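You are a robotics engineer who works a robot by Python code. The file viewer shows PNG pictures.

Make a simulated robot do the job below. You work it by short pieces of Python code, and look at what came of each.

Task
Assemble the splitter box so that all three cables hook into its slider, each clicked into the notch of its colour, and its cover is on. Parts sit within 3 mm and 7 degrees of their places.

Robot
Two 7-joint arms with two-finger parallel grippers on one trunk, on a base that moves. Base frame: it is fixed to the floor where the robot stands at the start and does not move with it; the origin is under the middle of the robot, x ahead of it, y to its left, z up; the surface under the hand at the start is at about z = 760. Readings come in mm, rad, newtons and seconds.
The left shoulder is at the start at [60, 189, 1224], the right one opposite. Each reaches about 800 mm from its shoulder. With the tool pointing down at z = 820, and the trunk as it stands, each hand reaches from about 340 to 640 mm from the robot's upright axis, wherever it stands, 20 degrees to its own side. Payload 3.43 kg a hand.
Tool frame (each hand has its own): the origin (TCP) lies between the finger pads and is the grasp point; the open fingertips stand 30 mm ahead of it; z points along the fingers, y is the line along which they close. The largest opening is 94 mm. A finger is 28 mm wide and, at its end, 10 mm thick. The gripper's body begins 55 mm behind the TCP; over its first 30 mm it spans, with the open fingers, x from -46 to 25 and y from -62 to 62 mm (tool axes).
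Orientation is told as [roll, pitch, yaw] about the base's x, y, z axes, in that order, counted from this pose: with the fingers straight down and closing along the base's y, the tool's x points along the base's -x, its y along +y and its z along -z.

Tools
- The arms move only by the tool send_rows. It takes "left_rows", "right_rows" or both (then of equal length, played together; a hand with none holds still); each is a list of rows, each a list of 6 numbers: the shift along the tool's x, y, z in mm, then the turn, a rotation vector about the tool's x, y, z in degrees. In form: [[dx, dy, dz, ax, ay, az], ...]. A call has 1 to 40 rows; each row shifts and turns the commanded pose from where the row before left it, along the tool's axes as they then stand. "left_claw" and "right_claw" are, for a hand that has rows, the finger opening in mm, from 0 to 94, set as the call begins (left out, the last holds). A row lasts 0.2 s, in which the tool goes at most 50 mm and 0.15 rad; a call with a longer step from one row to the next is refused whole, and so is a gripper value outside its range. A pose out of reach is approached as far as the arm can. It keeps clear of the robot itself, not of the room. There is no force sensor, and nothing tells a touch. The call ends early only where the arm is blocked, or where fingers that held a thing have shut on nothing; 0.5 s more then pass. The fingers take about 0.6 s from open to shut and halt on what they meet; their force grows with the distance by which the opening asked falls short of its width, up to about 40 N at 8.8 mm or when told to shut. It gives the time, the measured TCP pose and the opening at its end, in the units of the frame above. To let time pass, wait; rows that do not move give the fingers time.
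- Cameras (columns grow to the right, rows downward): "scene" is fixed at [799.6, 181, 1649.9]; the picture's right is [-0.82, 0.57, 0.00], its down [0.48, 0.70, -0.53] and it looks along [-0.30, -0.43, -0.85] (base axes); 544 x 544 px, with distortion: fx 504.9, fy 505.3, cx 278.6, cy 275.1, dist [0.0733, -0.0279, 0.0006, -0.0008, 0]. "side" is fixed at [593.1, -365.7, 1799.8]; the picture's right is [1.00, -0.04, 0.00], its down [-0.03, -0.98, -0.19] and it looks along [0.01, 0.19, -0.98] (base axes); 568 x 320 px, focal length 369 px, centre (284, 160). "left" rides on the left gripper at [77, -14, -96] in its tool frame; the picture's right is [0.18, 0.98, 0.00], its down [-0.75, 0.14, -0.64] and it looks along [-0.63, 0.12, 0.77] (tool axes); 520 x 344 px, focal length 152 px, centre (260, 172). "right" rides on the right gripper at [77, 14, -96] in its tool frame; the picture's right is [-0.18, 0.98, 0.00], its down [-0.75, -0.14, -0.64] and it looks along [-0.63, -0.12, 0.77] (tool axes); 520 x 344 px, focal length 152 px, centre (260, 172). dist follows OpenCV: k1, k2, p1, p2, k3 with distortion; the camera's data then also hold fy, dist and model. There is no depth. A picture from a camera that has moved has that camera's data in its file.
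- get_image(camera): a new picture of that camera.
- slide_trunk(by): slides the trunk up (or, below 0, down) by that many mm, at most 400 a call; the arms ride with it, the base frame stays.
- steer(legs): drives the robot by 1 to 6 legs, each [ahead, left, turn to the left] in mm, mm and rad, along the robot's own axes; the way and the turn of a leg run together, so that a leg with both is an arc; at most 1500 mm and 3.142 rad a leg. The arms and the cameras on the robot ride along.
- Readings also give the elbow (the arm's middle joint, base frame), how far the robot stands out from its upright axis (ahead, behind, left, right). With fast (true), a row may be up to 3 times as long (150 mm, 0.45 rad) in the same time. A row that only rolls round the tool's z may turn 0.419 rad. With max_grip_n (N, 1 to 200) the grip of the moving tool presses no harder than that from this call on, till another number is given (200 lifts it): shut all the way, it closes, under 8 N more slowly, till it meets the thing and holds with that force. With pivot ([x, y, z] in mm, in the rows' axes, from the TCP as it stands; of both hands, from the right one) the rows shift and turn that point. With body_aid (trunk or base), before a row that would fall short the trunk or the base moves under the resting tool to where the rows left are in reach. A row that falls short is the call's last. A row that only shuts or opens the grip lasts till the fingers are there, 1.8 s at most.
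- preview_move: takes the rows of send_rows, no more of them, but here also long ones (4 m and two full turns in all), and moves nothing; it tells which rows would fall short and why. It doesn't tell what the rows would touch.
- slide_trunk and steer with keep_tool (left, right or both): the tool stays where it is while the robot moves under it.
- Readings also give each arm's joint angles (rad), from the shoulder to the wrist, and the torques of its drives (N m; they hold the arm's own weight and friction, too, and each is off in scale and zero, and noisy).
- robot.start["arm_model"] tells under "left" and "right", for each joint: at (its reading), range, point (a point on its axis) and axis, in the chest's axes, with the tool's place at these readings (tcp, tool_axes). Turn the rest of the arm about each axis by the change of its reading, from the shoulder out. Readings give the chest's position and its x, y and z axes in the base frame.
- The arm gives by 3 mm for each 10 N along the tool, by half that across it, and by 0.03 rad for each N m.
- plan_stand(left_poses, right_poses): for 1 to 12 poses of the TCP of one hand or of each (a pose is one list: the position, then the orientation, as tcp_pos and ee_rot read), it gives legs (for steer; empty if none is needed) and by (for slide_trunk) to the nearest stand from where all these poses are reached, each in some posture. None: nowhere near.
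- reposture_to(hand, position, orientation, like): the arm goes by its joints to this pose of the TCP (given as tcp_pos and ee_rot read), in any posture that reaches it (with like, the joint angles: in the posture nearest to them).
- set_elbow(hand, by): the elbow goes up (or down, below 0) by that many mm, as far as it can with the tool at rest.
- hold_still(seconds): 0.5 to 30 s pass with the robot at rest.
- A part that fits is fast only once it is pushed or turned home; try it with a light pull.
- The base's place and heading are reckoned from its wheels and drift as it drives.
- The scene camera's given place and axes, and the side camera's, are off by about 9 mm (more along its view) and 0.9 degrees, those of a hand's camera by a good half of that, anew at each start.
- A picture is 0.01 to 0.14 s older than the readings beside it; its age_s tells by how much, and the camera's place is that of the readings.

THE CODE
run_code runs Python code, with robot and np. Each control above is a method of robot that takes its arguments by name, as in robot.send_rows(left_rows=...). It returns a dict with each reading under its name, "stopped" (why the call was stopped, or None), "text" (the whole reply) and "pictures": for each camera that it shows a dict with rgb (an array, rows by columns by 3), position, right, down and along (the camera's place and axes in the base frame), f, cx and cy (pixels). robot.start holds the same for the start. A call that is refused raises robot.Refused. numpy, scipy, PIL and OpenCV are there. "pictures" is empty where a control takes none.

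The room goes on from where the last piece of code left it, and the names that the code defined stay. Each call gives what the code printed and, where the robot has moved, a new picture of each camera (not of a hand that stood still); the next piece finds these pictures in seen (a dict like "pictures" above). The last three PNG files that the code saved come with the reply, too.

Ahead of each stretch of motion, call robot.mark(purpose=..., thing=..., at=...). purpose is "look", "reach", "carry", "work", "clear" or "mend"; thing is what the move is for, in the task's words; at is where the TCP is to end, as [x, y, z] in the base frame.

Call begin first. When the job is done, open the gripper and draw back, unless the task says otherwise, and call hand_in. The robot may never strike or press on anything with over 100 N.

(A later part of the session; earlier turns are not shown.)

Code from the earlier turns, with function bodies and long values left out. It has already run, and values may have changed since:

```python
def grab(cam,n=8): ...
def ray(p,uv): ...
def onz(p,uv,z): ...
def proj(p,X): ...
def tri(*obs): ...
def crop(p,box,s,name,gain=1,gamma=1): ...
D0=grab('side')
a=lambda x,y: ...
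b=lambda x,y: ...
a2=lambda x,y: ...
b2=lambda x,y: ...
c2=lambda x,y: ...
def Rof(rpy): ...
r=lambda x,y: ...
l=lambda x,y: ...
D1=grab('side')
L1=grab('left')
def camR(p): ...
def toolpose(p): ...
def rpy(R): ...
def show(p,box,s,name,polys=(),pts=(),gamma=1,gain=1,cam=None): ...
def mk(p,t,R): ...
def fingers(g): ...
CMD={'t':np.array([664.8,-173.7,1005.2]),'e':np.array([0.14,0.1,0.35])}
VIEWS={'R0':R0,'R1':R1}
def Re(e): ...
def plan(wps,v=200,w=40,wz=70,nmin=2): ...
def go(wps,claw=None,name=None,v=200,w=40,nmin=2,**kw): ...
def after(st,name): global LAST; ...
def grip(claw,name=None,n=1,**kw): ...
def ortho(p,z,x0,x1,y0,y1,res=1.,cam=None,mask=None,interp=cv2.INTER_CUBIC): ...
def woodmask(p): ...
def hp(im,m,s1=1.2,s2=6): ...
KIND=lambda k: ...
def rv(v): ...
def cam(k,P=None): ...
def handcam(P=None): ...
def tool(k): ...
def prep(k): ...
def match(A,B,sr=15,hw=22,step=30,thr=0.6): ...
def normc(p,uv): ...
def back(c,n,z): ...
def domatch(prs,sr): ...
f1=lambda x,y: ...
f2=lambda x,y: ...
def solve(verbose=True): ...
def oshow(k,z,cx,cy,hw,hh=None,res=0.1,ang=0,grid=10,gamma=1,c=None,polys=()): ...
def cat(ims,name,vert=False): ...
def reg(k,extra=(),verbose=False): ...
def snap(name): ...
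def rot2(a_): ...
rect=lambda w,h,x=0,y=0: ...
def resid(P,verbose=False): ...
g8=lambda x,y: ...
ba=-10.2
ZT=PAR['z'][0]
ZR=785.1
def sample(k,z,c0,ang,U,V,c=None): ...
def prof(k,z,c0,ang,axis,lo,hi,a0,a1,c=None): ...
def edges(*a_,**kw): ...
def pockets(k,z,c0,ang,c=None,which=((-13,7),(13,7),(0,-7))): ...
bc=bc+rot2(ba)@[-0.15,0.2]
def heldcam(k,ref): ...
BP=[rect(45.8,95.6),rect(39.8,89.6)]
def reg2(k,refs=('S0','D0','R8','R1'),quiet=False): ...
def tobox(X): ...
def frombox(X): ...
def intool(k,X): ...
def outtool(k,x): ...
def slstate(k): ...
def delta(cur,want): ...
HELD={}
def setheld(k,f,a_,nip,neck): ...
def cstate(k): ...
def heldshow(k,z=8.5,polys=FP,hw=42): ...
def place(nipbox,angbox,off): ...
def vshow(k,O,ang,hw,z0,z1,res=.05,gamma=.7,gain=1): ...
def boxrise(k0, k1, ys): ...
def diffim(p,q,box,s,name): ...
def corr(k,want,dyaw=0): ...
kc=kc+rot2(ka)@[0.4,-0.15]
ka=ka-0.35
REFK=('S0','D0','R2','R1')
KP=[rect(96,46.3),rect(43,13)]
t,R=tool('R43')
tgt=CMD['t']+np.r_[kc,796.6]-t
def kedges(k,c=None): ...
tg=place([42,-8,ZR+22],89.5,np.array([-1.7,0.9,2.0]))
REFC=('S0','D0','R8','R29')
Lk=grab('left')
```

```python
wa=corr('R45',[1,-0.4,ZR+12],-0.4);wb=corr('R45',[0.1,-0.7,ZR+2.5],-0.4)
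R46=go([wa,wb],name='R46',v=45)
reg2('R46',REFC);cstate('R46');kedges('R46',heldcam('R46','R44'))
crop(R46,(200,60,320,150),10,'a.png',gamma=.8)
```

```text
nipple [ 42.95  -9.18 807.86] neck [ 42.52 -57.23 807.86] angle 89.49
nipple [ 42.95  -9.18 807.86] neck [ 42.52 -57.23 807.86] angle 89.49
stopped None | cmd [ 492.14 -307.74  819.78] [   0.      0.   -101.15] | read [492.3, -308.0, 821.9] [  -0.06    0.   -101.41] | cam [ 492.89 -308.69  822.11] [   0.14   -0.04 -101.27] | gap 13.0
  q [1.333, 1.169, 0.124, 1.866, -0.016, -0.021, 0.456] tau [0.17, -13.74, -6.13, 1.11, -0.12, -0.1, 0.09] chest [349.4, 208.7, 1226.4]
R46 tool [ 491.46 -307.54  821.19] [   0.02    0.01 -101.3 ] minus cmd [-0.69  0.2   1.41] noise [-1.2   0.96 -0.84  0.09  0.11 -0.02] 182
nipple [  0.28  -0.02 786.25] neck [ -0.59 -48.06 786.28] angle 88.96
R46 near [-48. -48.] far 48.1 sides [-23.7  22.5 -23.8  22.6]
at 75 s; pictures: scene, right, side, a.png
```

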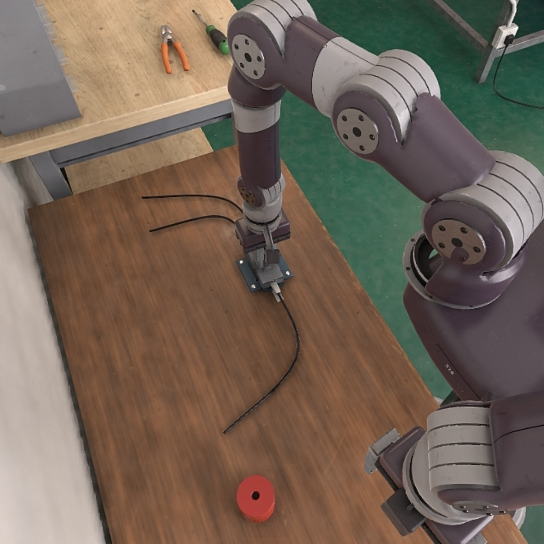

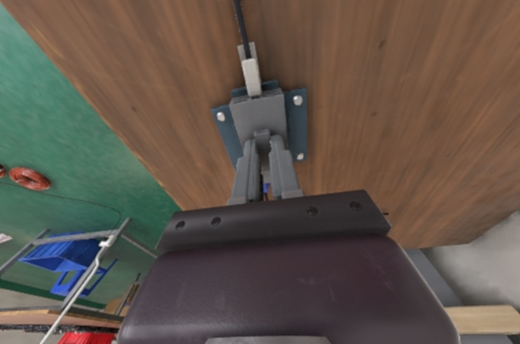

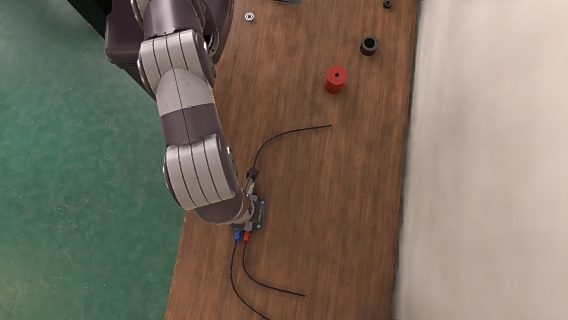

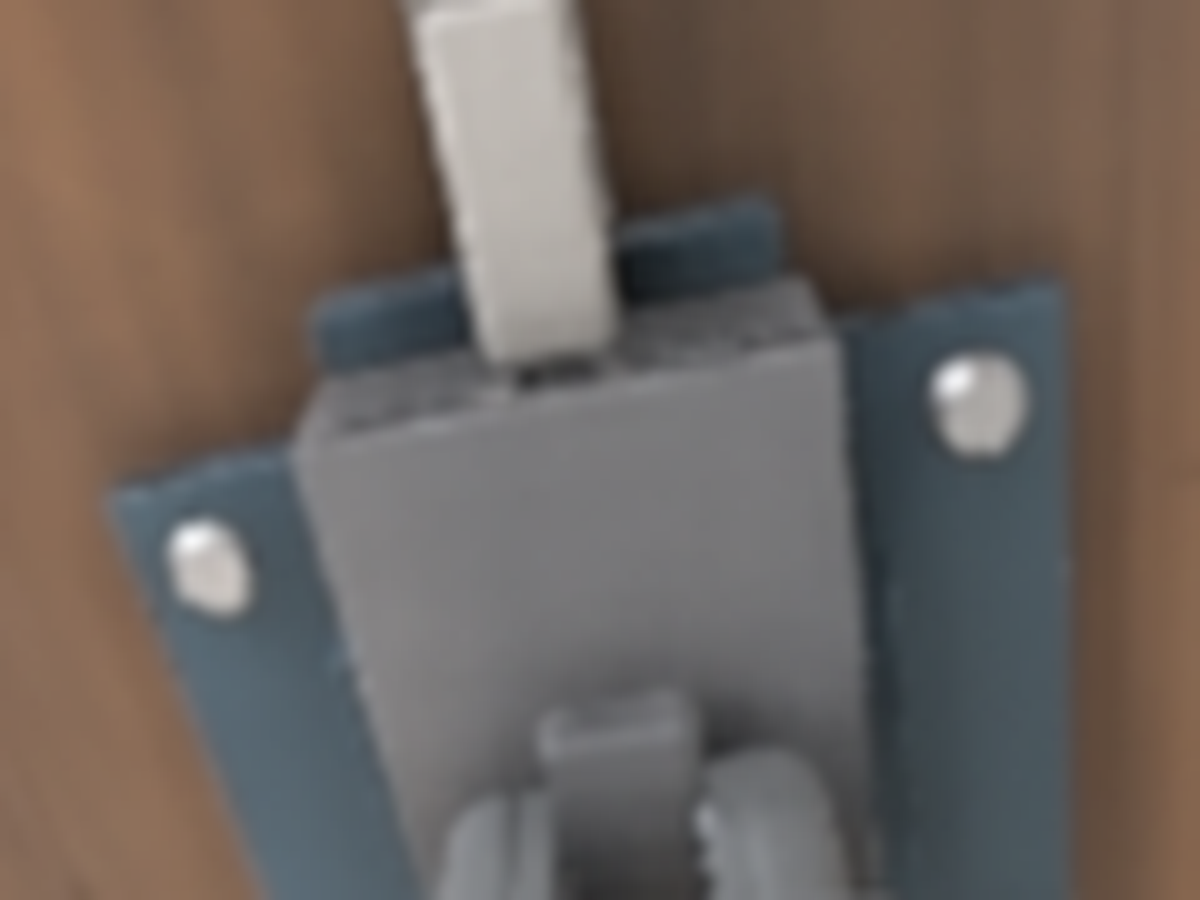

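```python
robot.mark(purpose='work',thing='cover',at=[491,-307.5,817])
wa=corr('R46',[-0.15,-0.12,ZR+1.0]);wb=corr('R46',[-0.15,-0.12,ZR+0.2]);wc=corr('R46',[-0.15,-0.12,ZR-3.3])
R47=go([wa,wb,wc],name='R47',v=5)
reg2('R47',REFC);cstate('R47');kedges('R47',heldcam('R47','R44'))
crop(R47,(200,60,320,150),10,'a.png',gamma=.8)
```

```text
nipple [  0.28  -0.02 786.25] neck [ -0.59 -48.06 786.28] angle 88.96
nipple [  0.28  -0.02 786.25] neck [ -0.59 -48.06 786.28] angle 88.96
nipple [  0.28  -0.02 786.25] neck [ -0.59 -48.06 786.28] angle 88.96
stopped None | cmd [ 491.7  -307.76  815.33] [   0.      0.   -101.15] | read [491.6, -307.8, 818.1] [   0.06   -0.11 -101.36] | cam [ 491.49 -307.95  819.14] [   0.07   -0.04 -101.34] | gap 13.0
  q [1.337, 1.178, 0.124, 1.859, -0.019, -0.023, 0.457] tau [0.21, -12.34, -5.96, 0.68, -0.09, -0.13, 0.07] chest [349.3, 209.3, 1226.5]
R47 tool [ 490.86 -307.73  818.8 ] [   0.04   -0.05 -101.29] minus cmd [-0.84  0.03  3.46] noise [-0.64  0.17 -0.32  0.03  0.03  0.05] 175
nipple [ -0.26  -0.35 783.85] neck [ -1.13 -48.39 783.93] angle 88.96
R47 near [-48.  -47.8] far 48.0 sides [-23.6  22.5 -23.8  22.6]
at 76 s; pictures: scene, side, a.png
```

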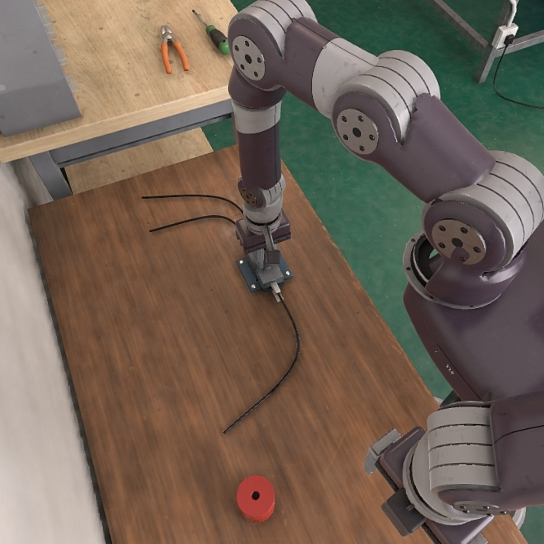

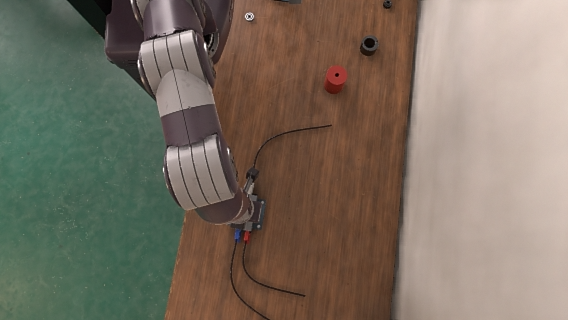

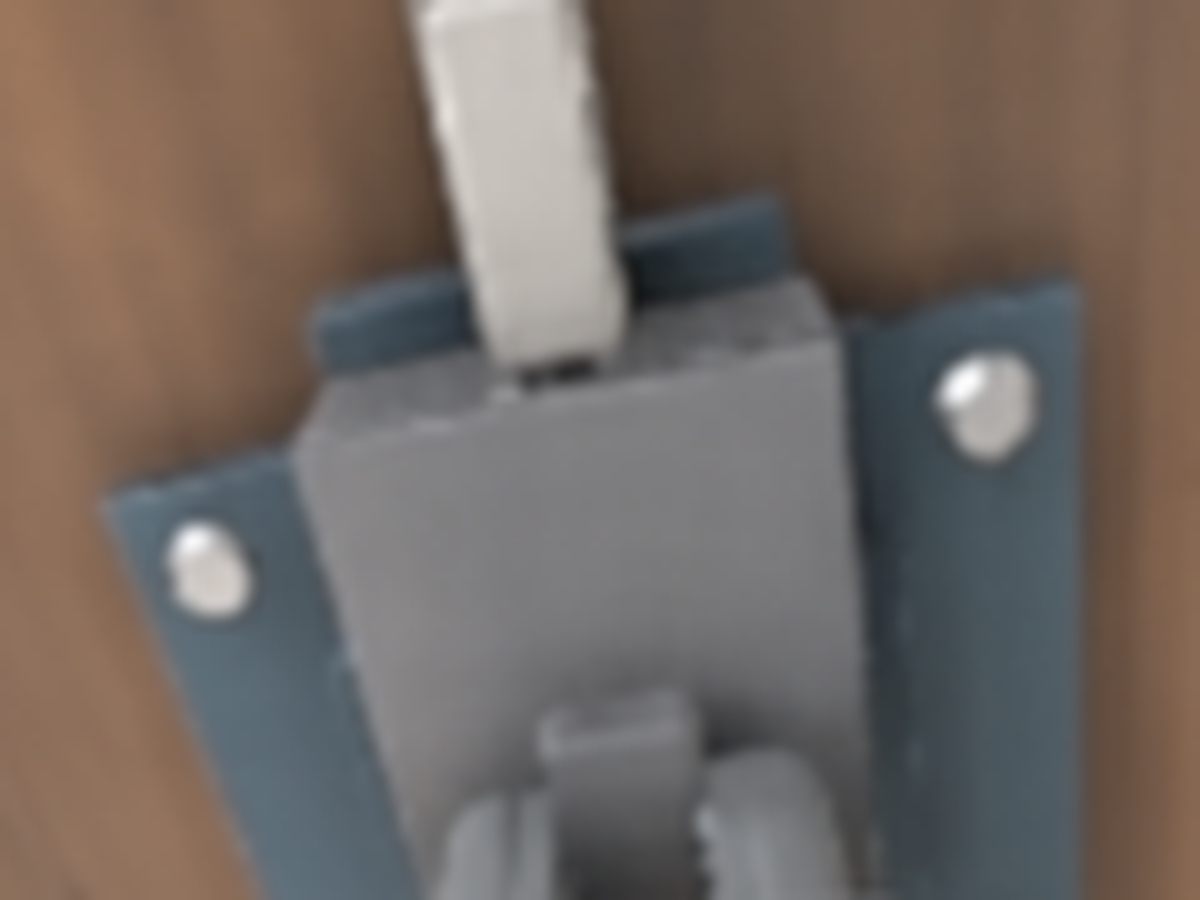

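```python
VIEWS['S47']=grab('scene')
R48=go([[CMD['t'][0]+0.1,CMD['t'][1]+0.15,811.0]],name='R48',v=9)
reg2('R48',REFC);cstate('R48');kedges('R48',heldcam('R48','R44'))
VIEWS['S48']=grab('scene')
cat([vshow(k,frombox([0.5,47.7,0]),ba-.9,26,764,796,res=.08,gain=1.5,gamma=1) for k in ('R46','R48','S48')],'a.png',True)
cat([vshow(k,kc+rot2(ka)@[-22,23.1],ka,34,756,772,res=.05,gain=1.5,gamma=1) for k in ('R6','R7','R5')],'b.png',True)
```

```text
stopped None | cmd [ 491.8  -307.61  811.  ] [   0.      0.   -101.15] | read [491.6, -306.7, 815.9] [   0.      0.   -101.24] | cam [ 490.58 -308.75  818.24] [   0.03    0.04 -101.23] | gap 13.0
  q [1.337, 1.185, 0.122, 1.85, -0.031, -0.017, 0.468] tau [0.95, -8.3, -3.85, 0.54, -0.13, -0.28, 0.17] chest [349.7, 209.7, 1227.1]
R48 tool [ 491.11 -307.64  817.86] [   0.02    0.01 -101.15] minus cmd [-0.69 -0.02  6.86] noise [ 0.44  1.14 -0.39 -0.    0.02  0.09] 174
nipple [ -0.04  -0.18 782.91] neck [ -0.79 -48.22 782.95] angle 89.11
R48 near [-48.1 -47.9] far 48.0 sides [-23.6  22.5 -23.8  22.6]
at 77 s; pictures: scene, side, a.png, b.png
```

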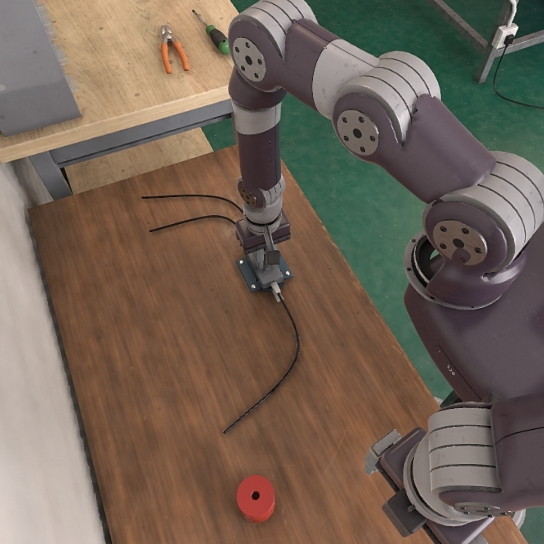

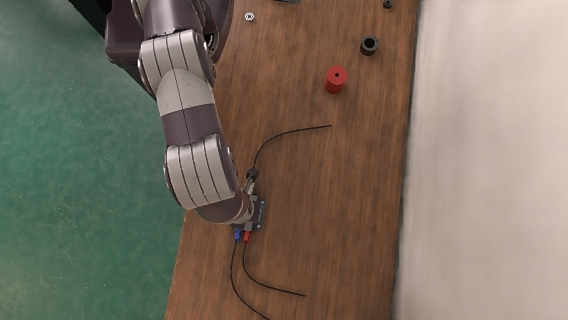

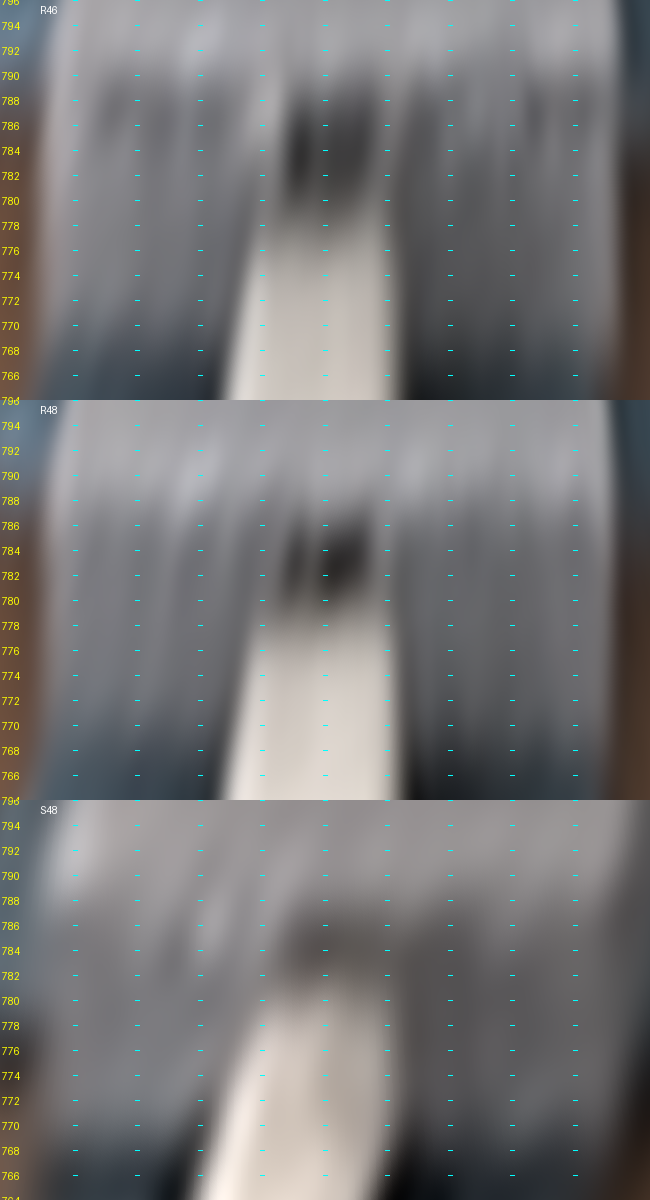

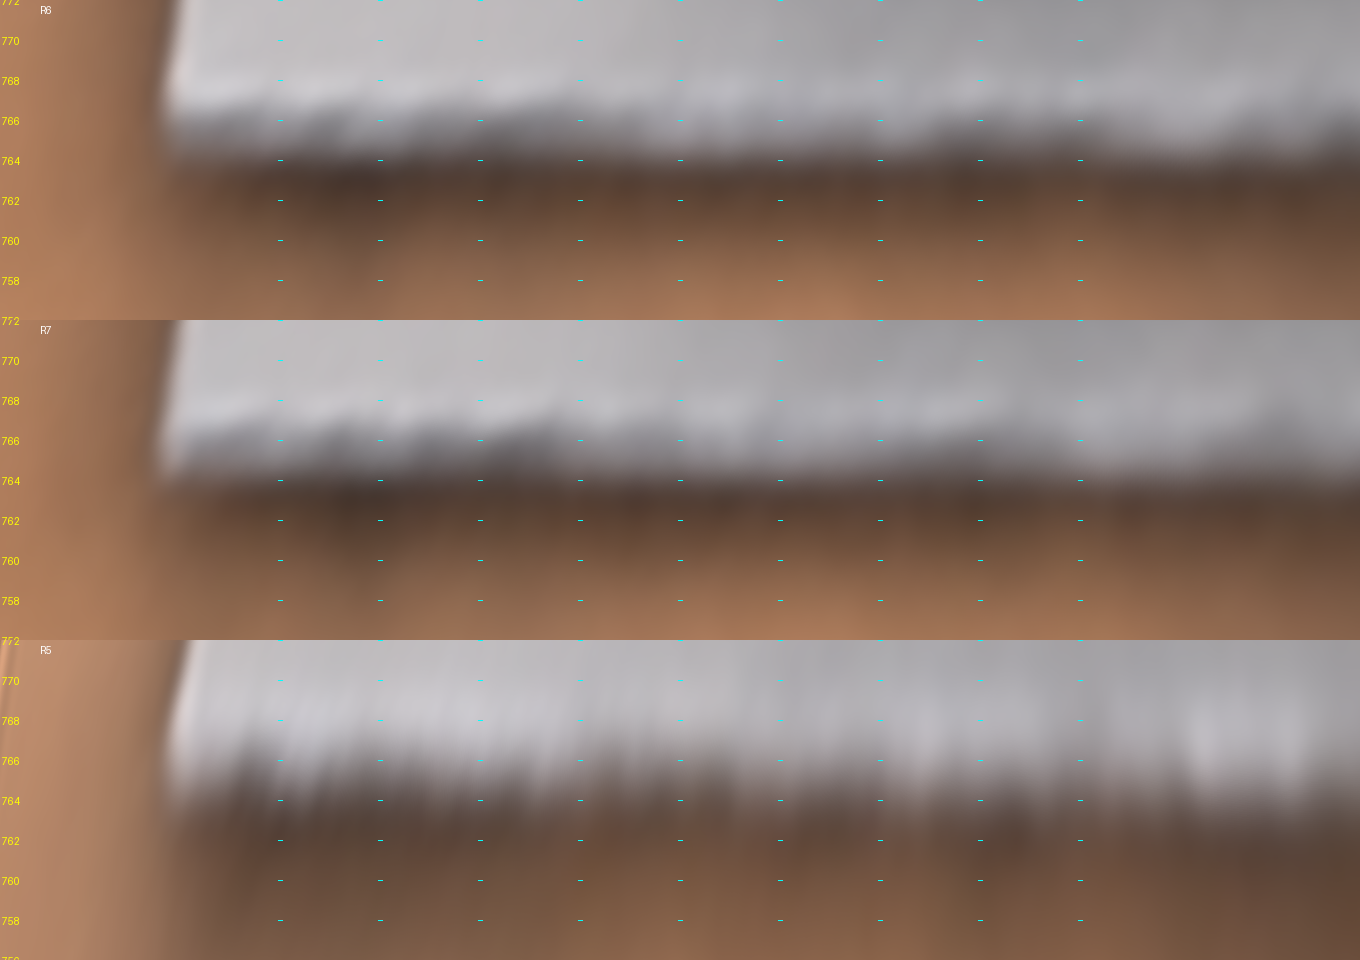

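```python
R49=go([[CMD['t'][0],CMD['t'][1],807.0]],name='R49',v=9)
reg2('R49',REFC);cstate('R49');kedges('R49',heldcam('R49','R44'))
VIEWS['S49']=grab('scene')
cat([diffim(R47,R48,(190,20,330,170),5,'a.png'),diffim(R48,R49,(190,20,330,170),5,'a.png')],'a.png')
```

```text
stopped None | cmd [ 491.8  -307.61  807.  ] [   0.      0.   -101.15] | read [491.6, -306.7, 815.9] [   0.      0.   -101.24] | cam [ 490.59 -308.68  818.26] [   0.03    0.02 -101.24] | gap 13.0
  q [1.335, 1.187, 0.12, 1.847, -0.037, -0.014, 0.473] tau [1.32, -5.75, -2.18, 1.24, -0.14, -0.3, 0.25] chest [349.6, 211.2, 1227.4]
R49 tool [ 491.1  -307.61  817.85] [   0.03   -0.01 -101.15] minus cmd [-0.7   0.01 10.85] noise [ 0.43  1.1  -0.42  0.    0.02  0.09] 175
nipple [ -0.05  -0.16 782.9 ] neck [ -0.8  -48.2  782.95] angle 89.11
R49 near [-48.1 -48. ] far 48.0 sides [-23.6  22.5 -23.8  22.6]
at 77 s; pictures: scene, side, a.png
```

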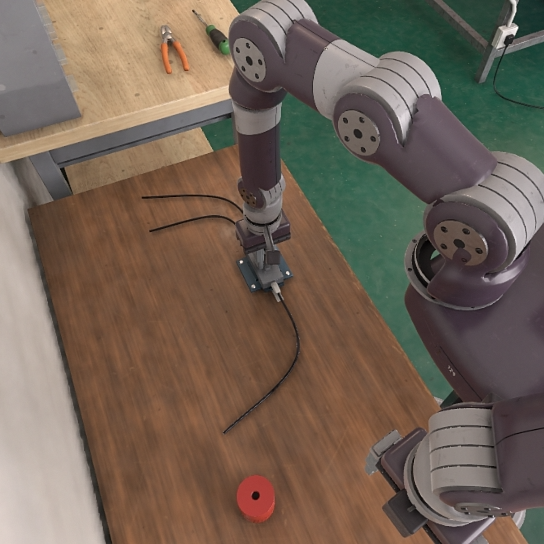

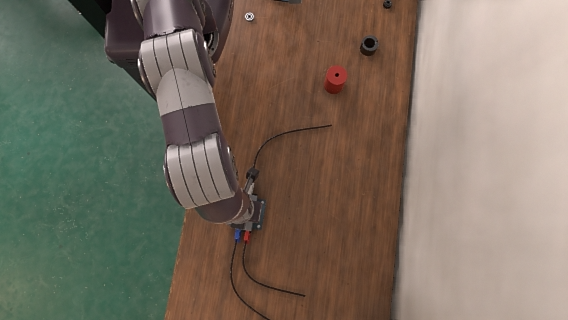

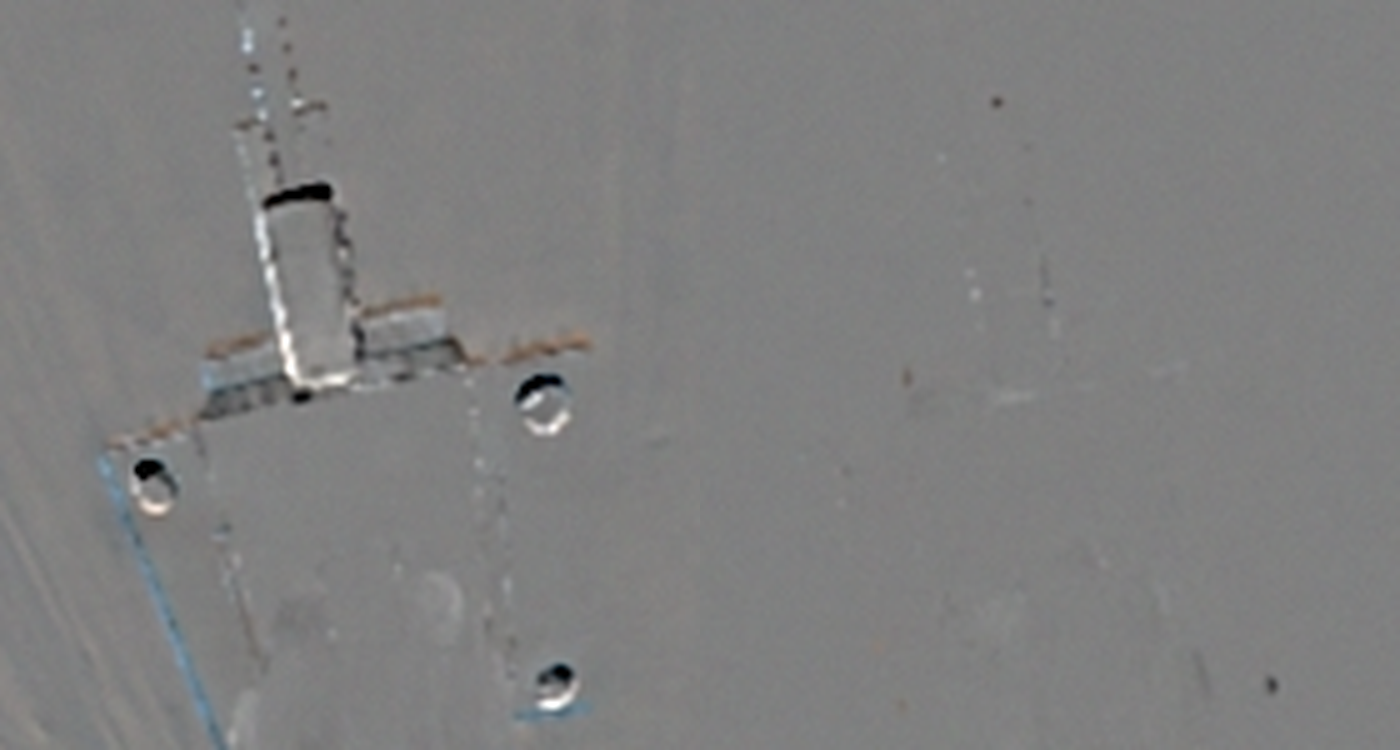

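```python
R50=go([[CMD['t'][0],CMD['t'][1],818.4]],name='R50',v=18)
reg2('R50',REFC);cstate('R50');kedges('R50',heldcam('R50','R44'))
VIEWS['S50']=grab('scene')
cat([diffim(R49,R50,(190,20,330,170),5,'a.png'),diffim(VIEWS['S49'],VIEWS['S50'],(230,235,300,310),10,'a.png')],'a.png')
```

```text
stopped None | cmd [ 491.8  -307.61  818.4 ] [   0.      0.   -101.15] | read [491.1, -307.4, 819.9] [   0.      0.   -101.24] | cam [ 490.01 -308.8   819.86] [   0.02    0.1  -101.14] | gap 13.0
  q [1.335, 1.173, 0.127, 1.861, -0.03, -0.021, 0.466] tau [0.79, -14.55, -7.02, 0.91, -0.17, -0.05, 0.26] chest [350.1, 208.3, 1225.8]
R50 tool [ 491.11 -307.65  818.97] [   0.03    0.04 -101.16] minus cmd [-0.69 -0.03  0.57] noise [ 1.15  1.19 -0.94 -0.03  0.   -0.02] 176
nipple [ -0.03  -0.17 784.03] neck [ -0.79 -48.21 784.04] angle 89.09
R50 near [-48.1 -48. ] far 48.0 sides [-23.6  22.5 -23.7  22.6]
at 78 s; pictures: scene, side, a.png
```

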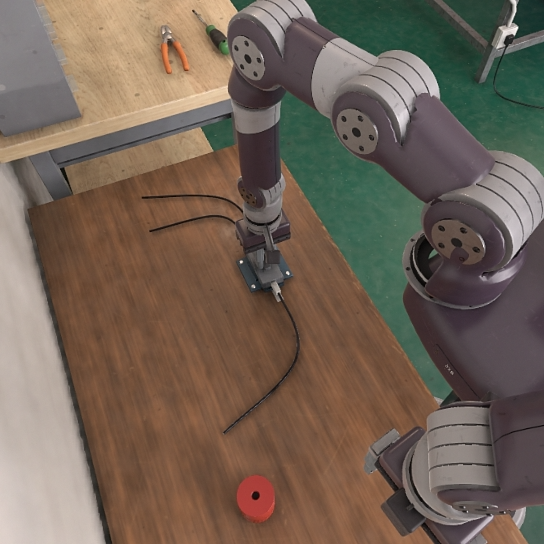

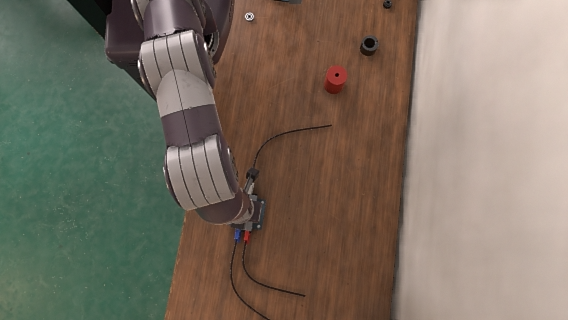

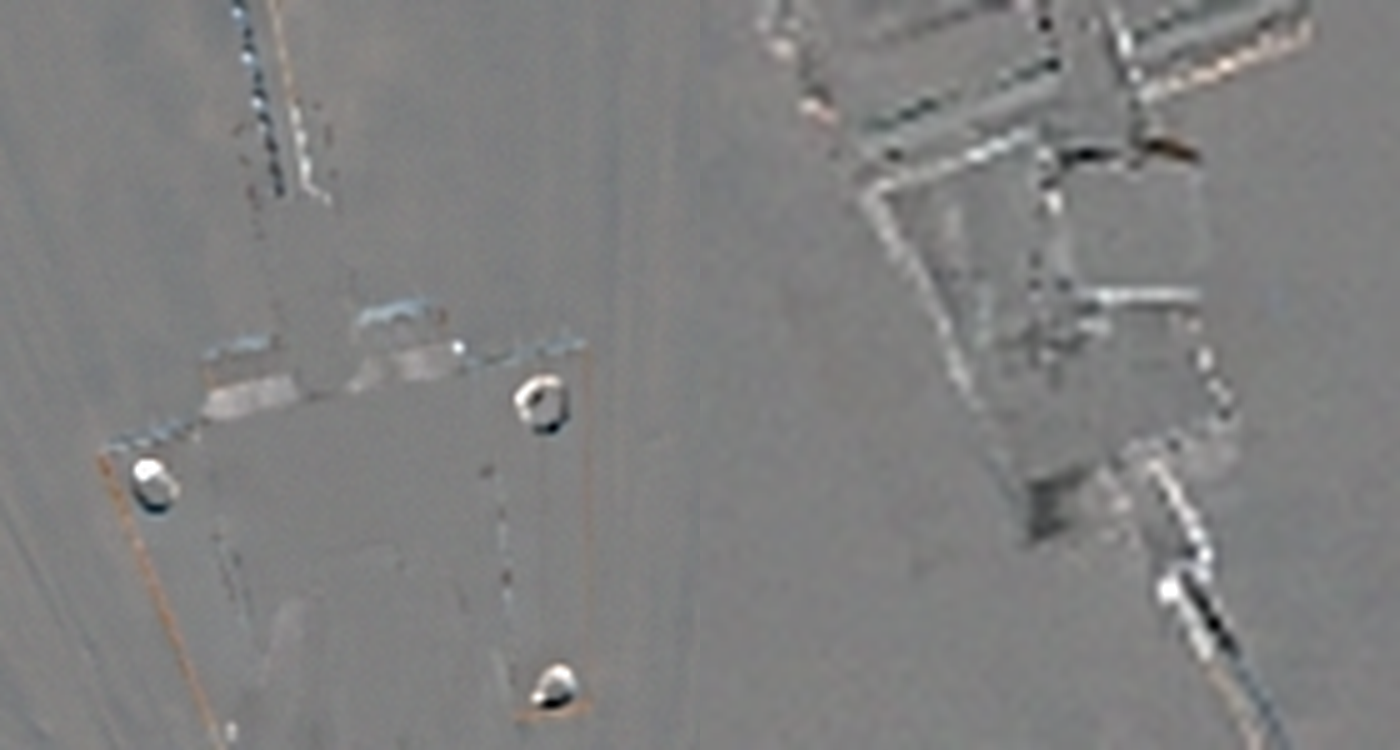

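```python
go([[CMD['t'][0],CMD['t'][1],815.8]],v=13,nmin=1)
robot.mark(purpose='clear',thing='cover',at=[440,-330,950])
grip(50)
R51=go([[491.5,-308,848],[440,-330,950]],name='R51',v=150)
reg2('R51',REFC)
VIEWS['S51']=grab('scene');VIEWS['D51']=grab('side')
cat([oshow(k,787.9,*bc,32,80,res=.14,ang=ba,gamma=.7,polys=BP[:1]) for k in('R51','S51','D51')],'a.png')
diffim(D0,VIEWS['D51'],(160,0,420,320),3,'b.png')
```

```text
stopped None | cmd [ 491.8  -307.61  815.8 ] [   0.      0.   -101.15] | read [492.0, -307.0, 817.7] [   0.      0.   -101.24] | cam [ 491.38 -308.08  818.66] [   0.02    0.03 -101.22] | gap 13.0
  q [1.335, 1.178, 0.127, 1.855, -0.028, -0.023, 0.464] tau [0.77, -13.41, -6.93, 0.6, -0.15, -0.09, 0.24] chest [350.1, 208.5, 1226.0]
stopped None | cmd [ 491.8  -307.61  815.8 ] [   0.      0.   -101.15] | read [491.5, -307.4, 817.8] [   0.      0.   -101.36] | cam [ 490.82 -308.5   818.82] [  -0.      0.06 -101.25] | gap 50.0
  q [1.337, 1.178, 0.127, 1.854, -0.017, -0.019, 0.454] tau [0.0, -13.61, -6.15, 0.98, -0.07, -0.08, 0.1] chest [349.8, 208.5, 1225.9]
stopped None | cmd [ 440. -330.  950.] [   0.      0.   -101.15] | read [440.1, -331.2, 950.1] [   0.06    0.11 -101.18] | cam [ 438.41 -330.77  952.05] [  -0.02    0.04 -101.16] | gap 50.0
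  q [1.494, 0.803, 0.061, 2.049, 0.003, 0.229, 0.274] tau [-0.38, -12.68, -7.13, 0.47, -0.18, 0.06, 0.13] chest [349.7, 208.5, 1225.9]
R51 tool [ 439.16 -330.44  951.07] [   0.09    0.1  -101.11] minus cmd [-0.84 -0.44  1.07] noise [ 0.51  0.17 -0.86  0.06 -0.1   0.05] 384
at 82 s; pictures: scene, right, side, a.png, b.png
```

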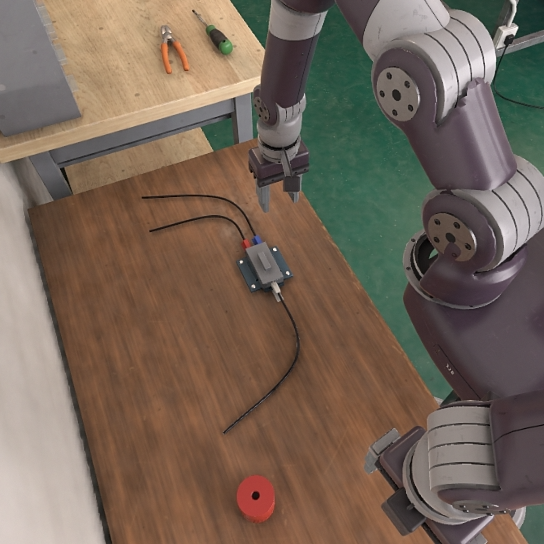

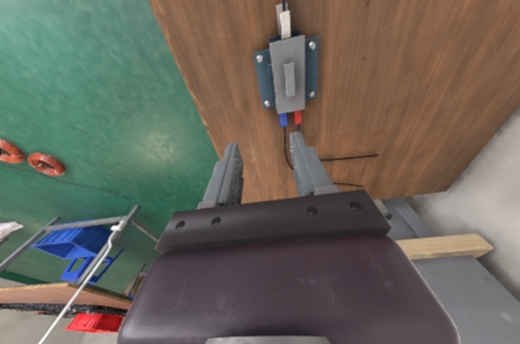

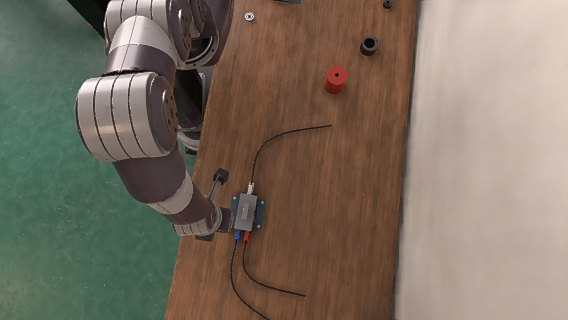

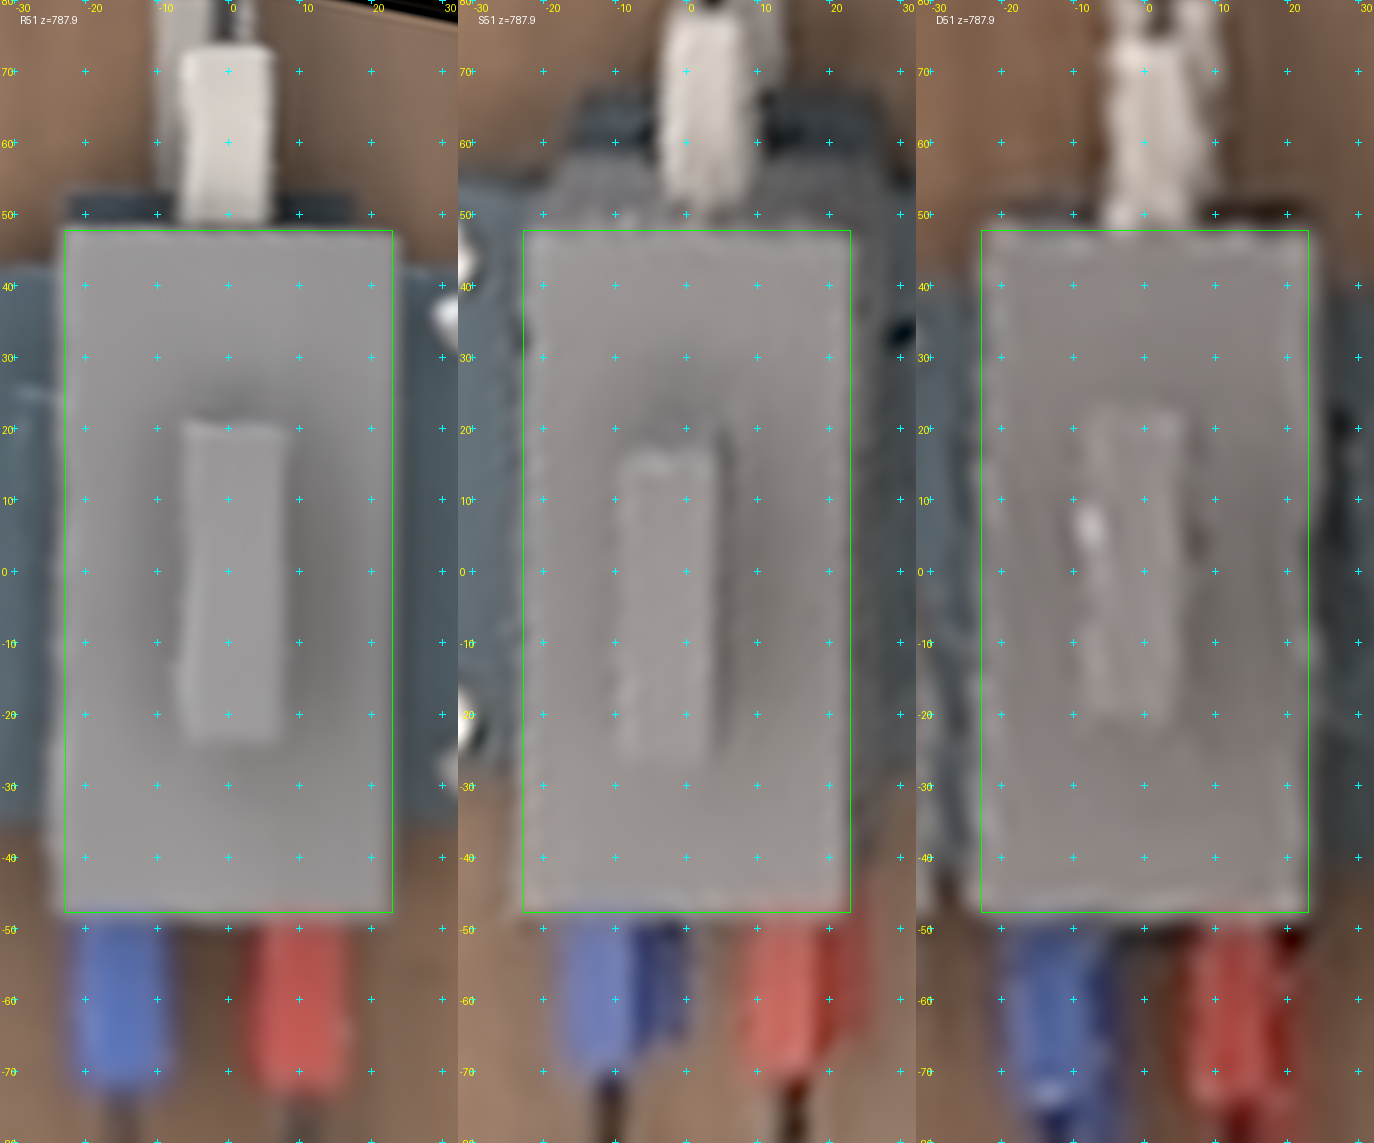

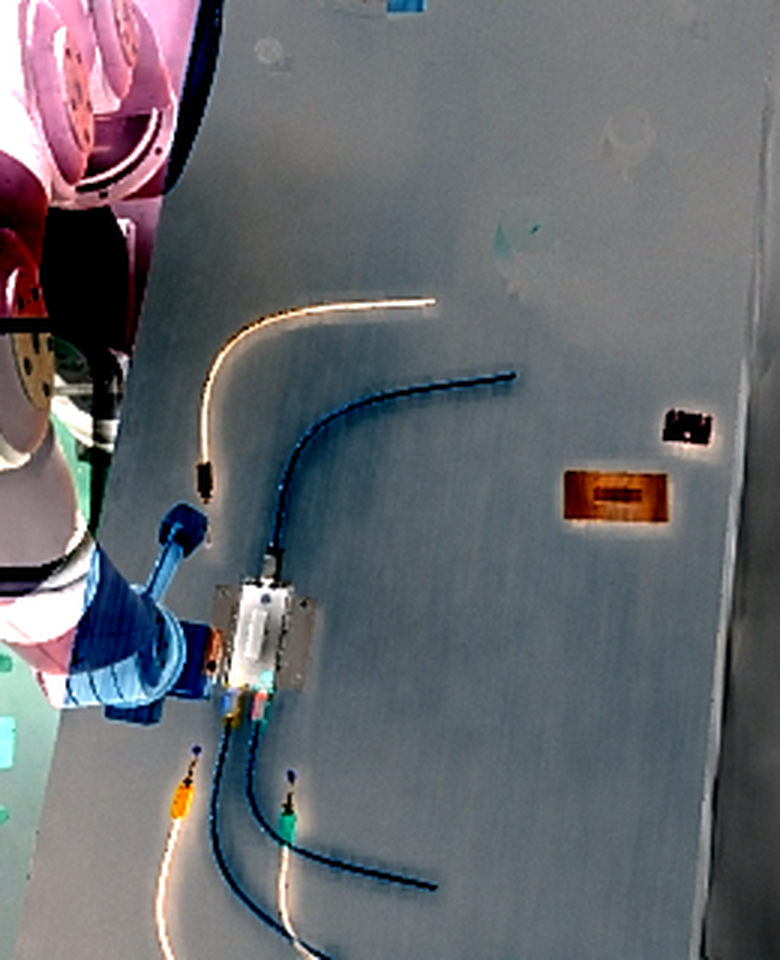

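```python
cat([crop(p,(265,0,315,20),10,'a.png') for p in (D0,D1,VIEWS['D51'])],'a.png')
Ln=grab('left')
cat([crop(p,(290,10,520,280),3,'b.png') for p in (L1,Ln)],'b.png')
```

```text
at 82 s; pictures: a.png, b.png
```

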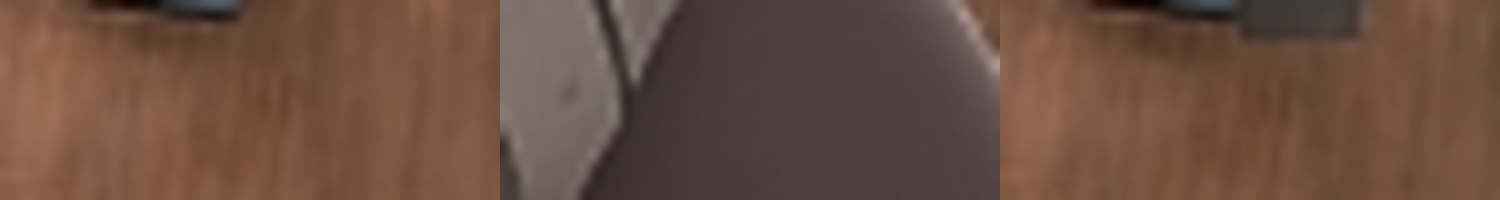

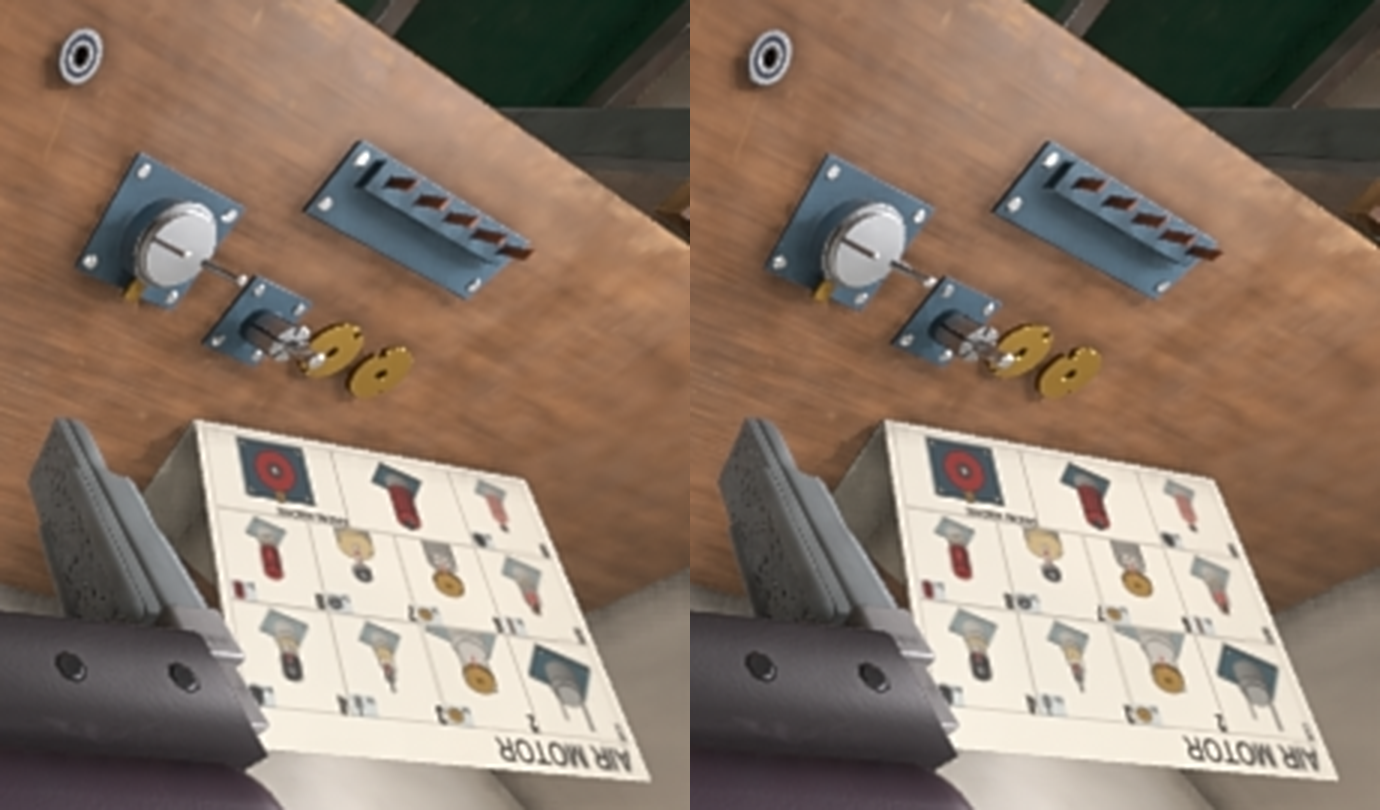

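Request:
hand_in()

```text
Handed in.
```

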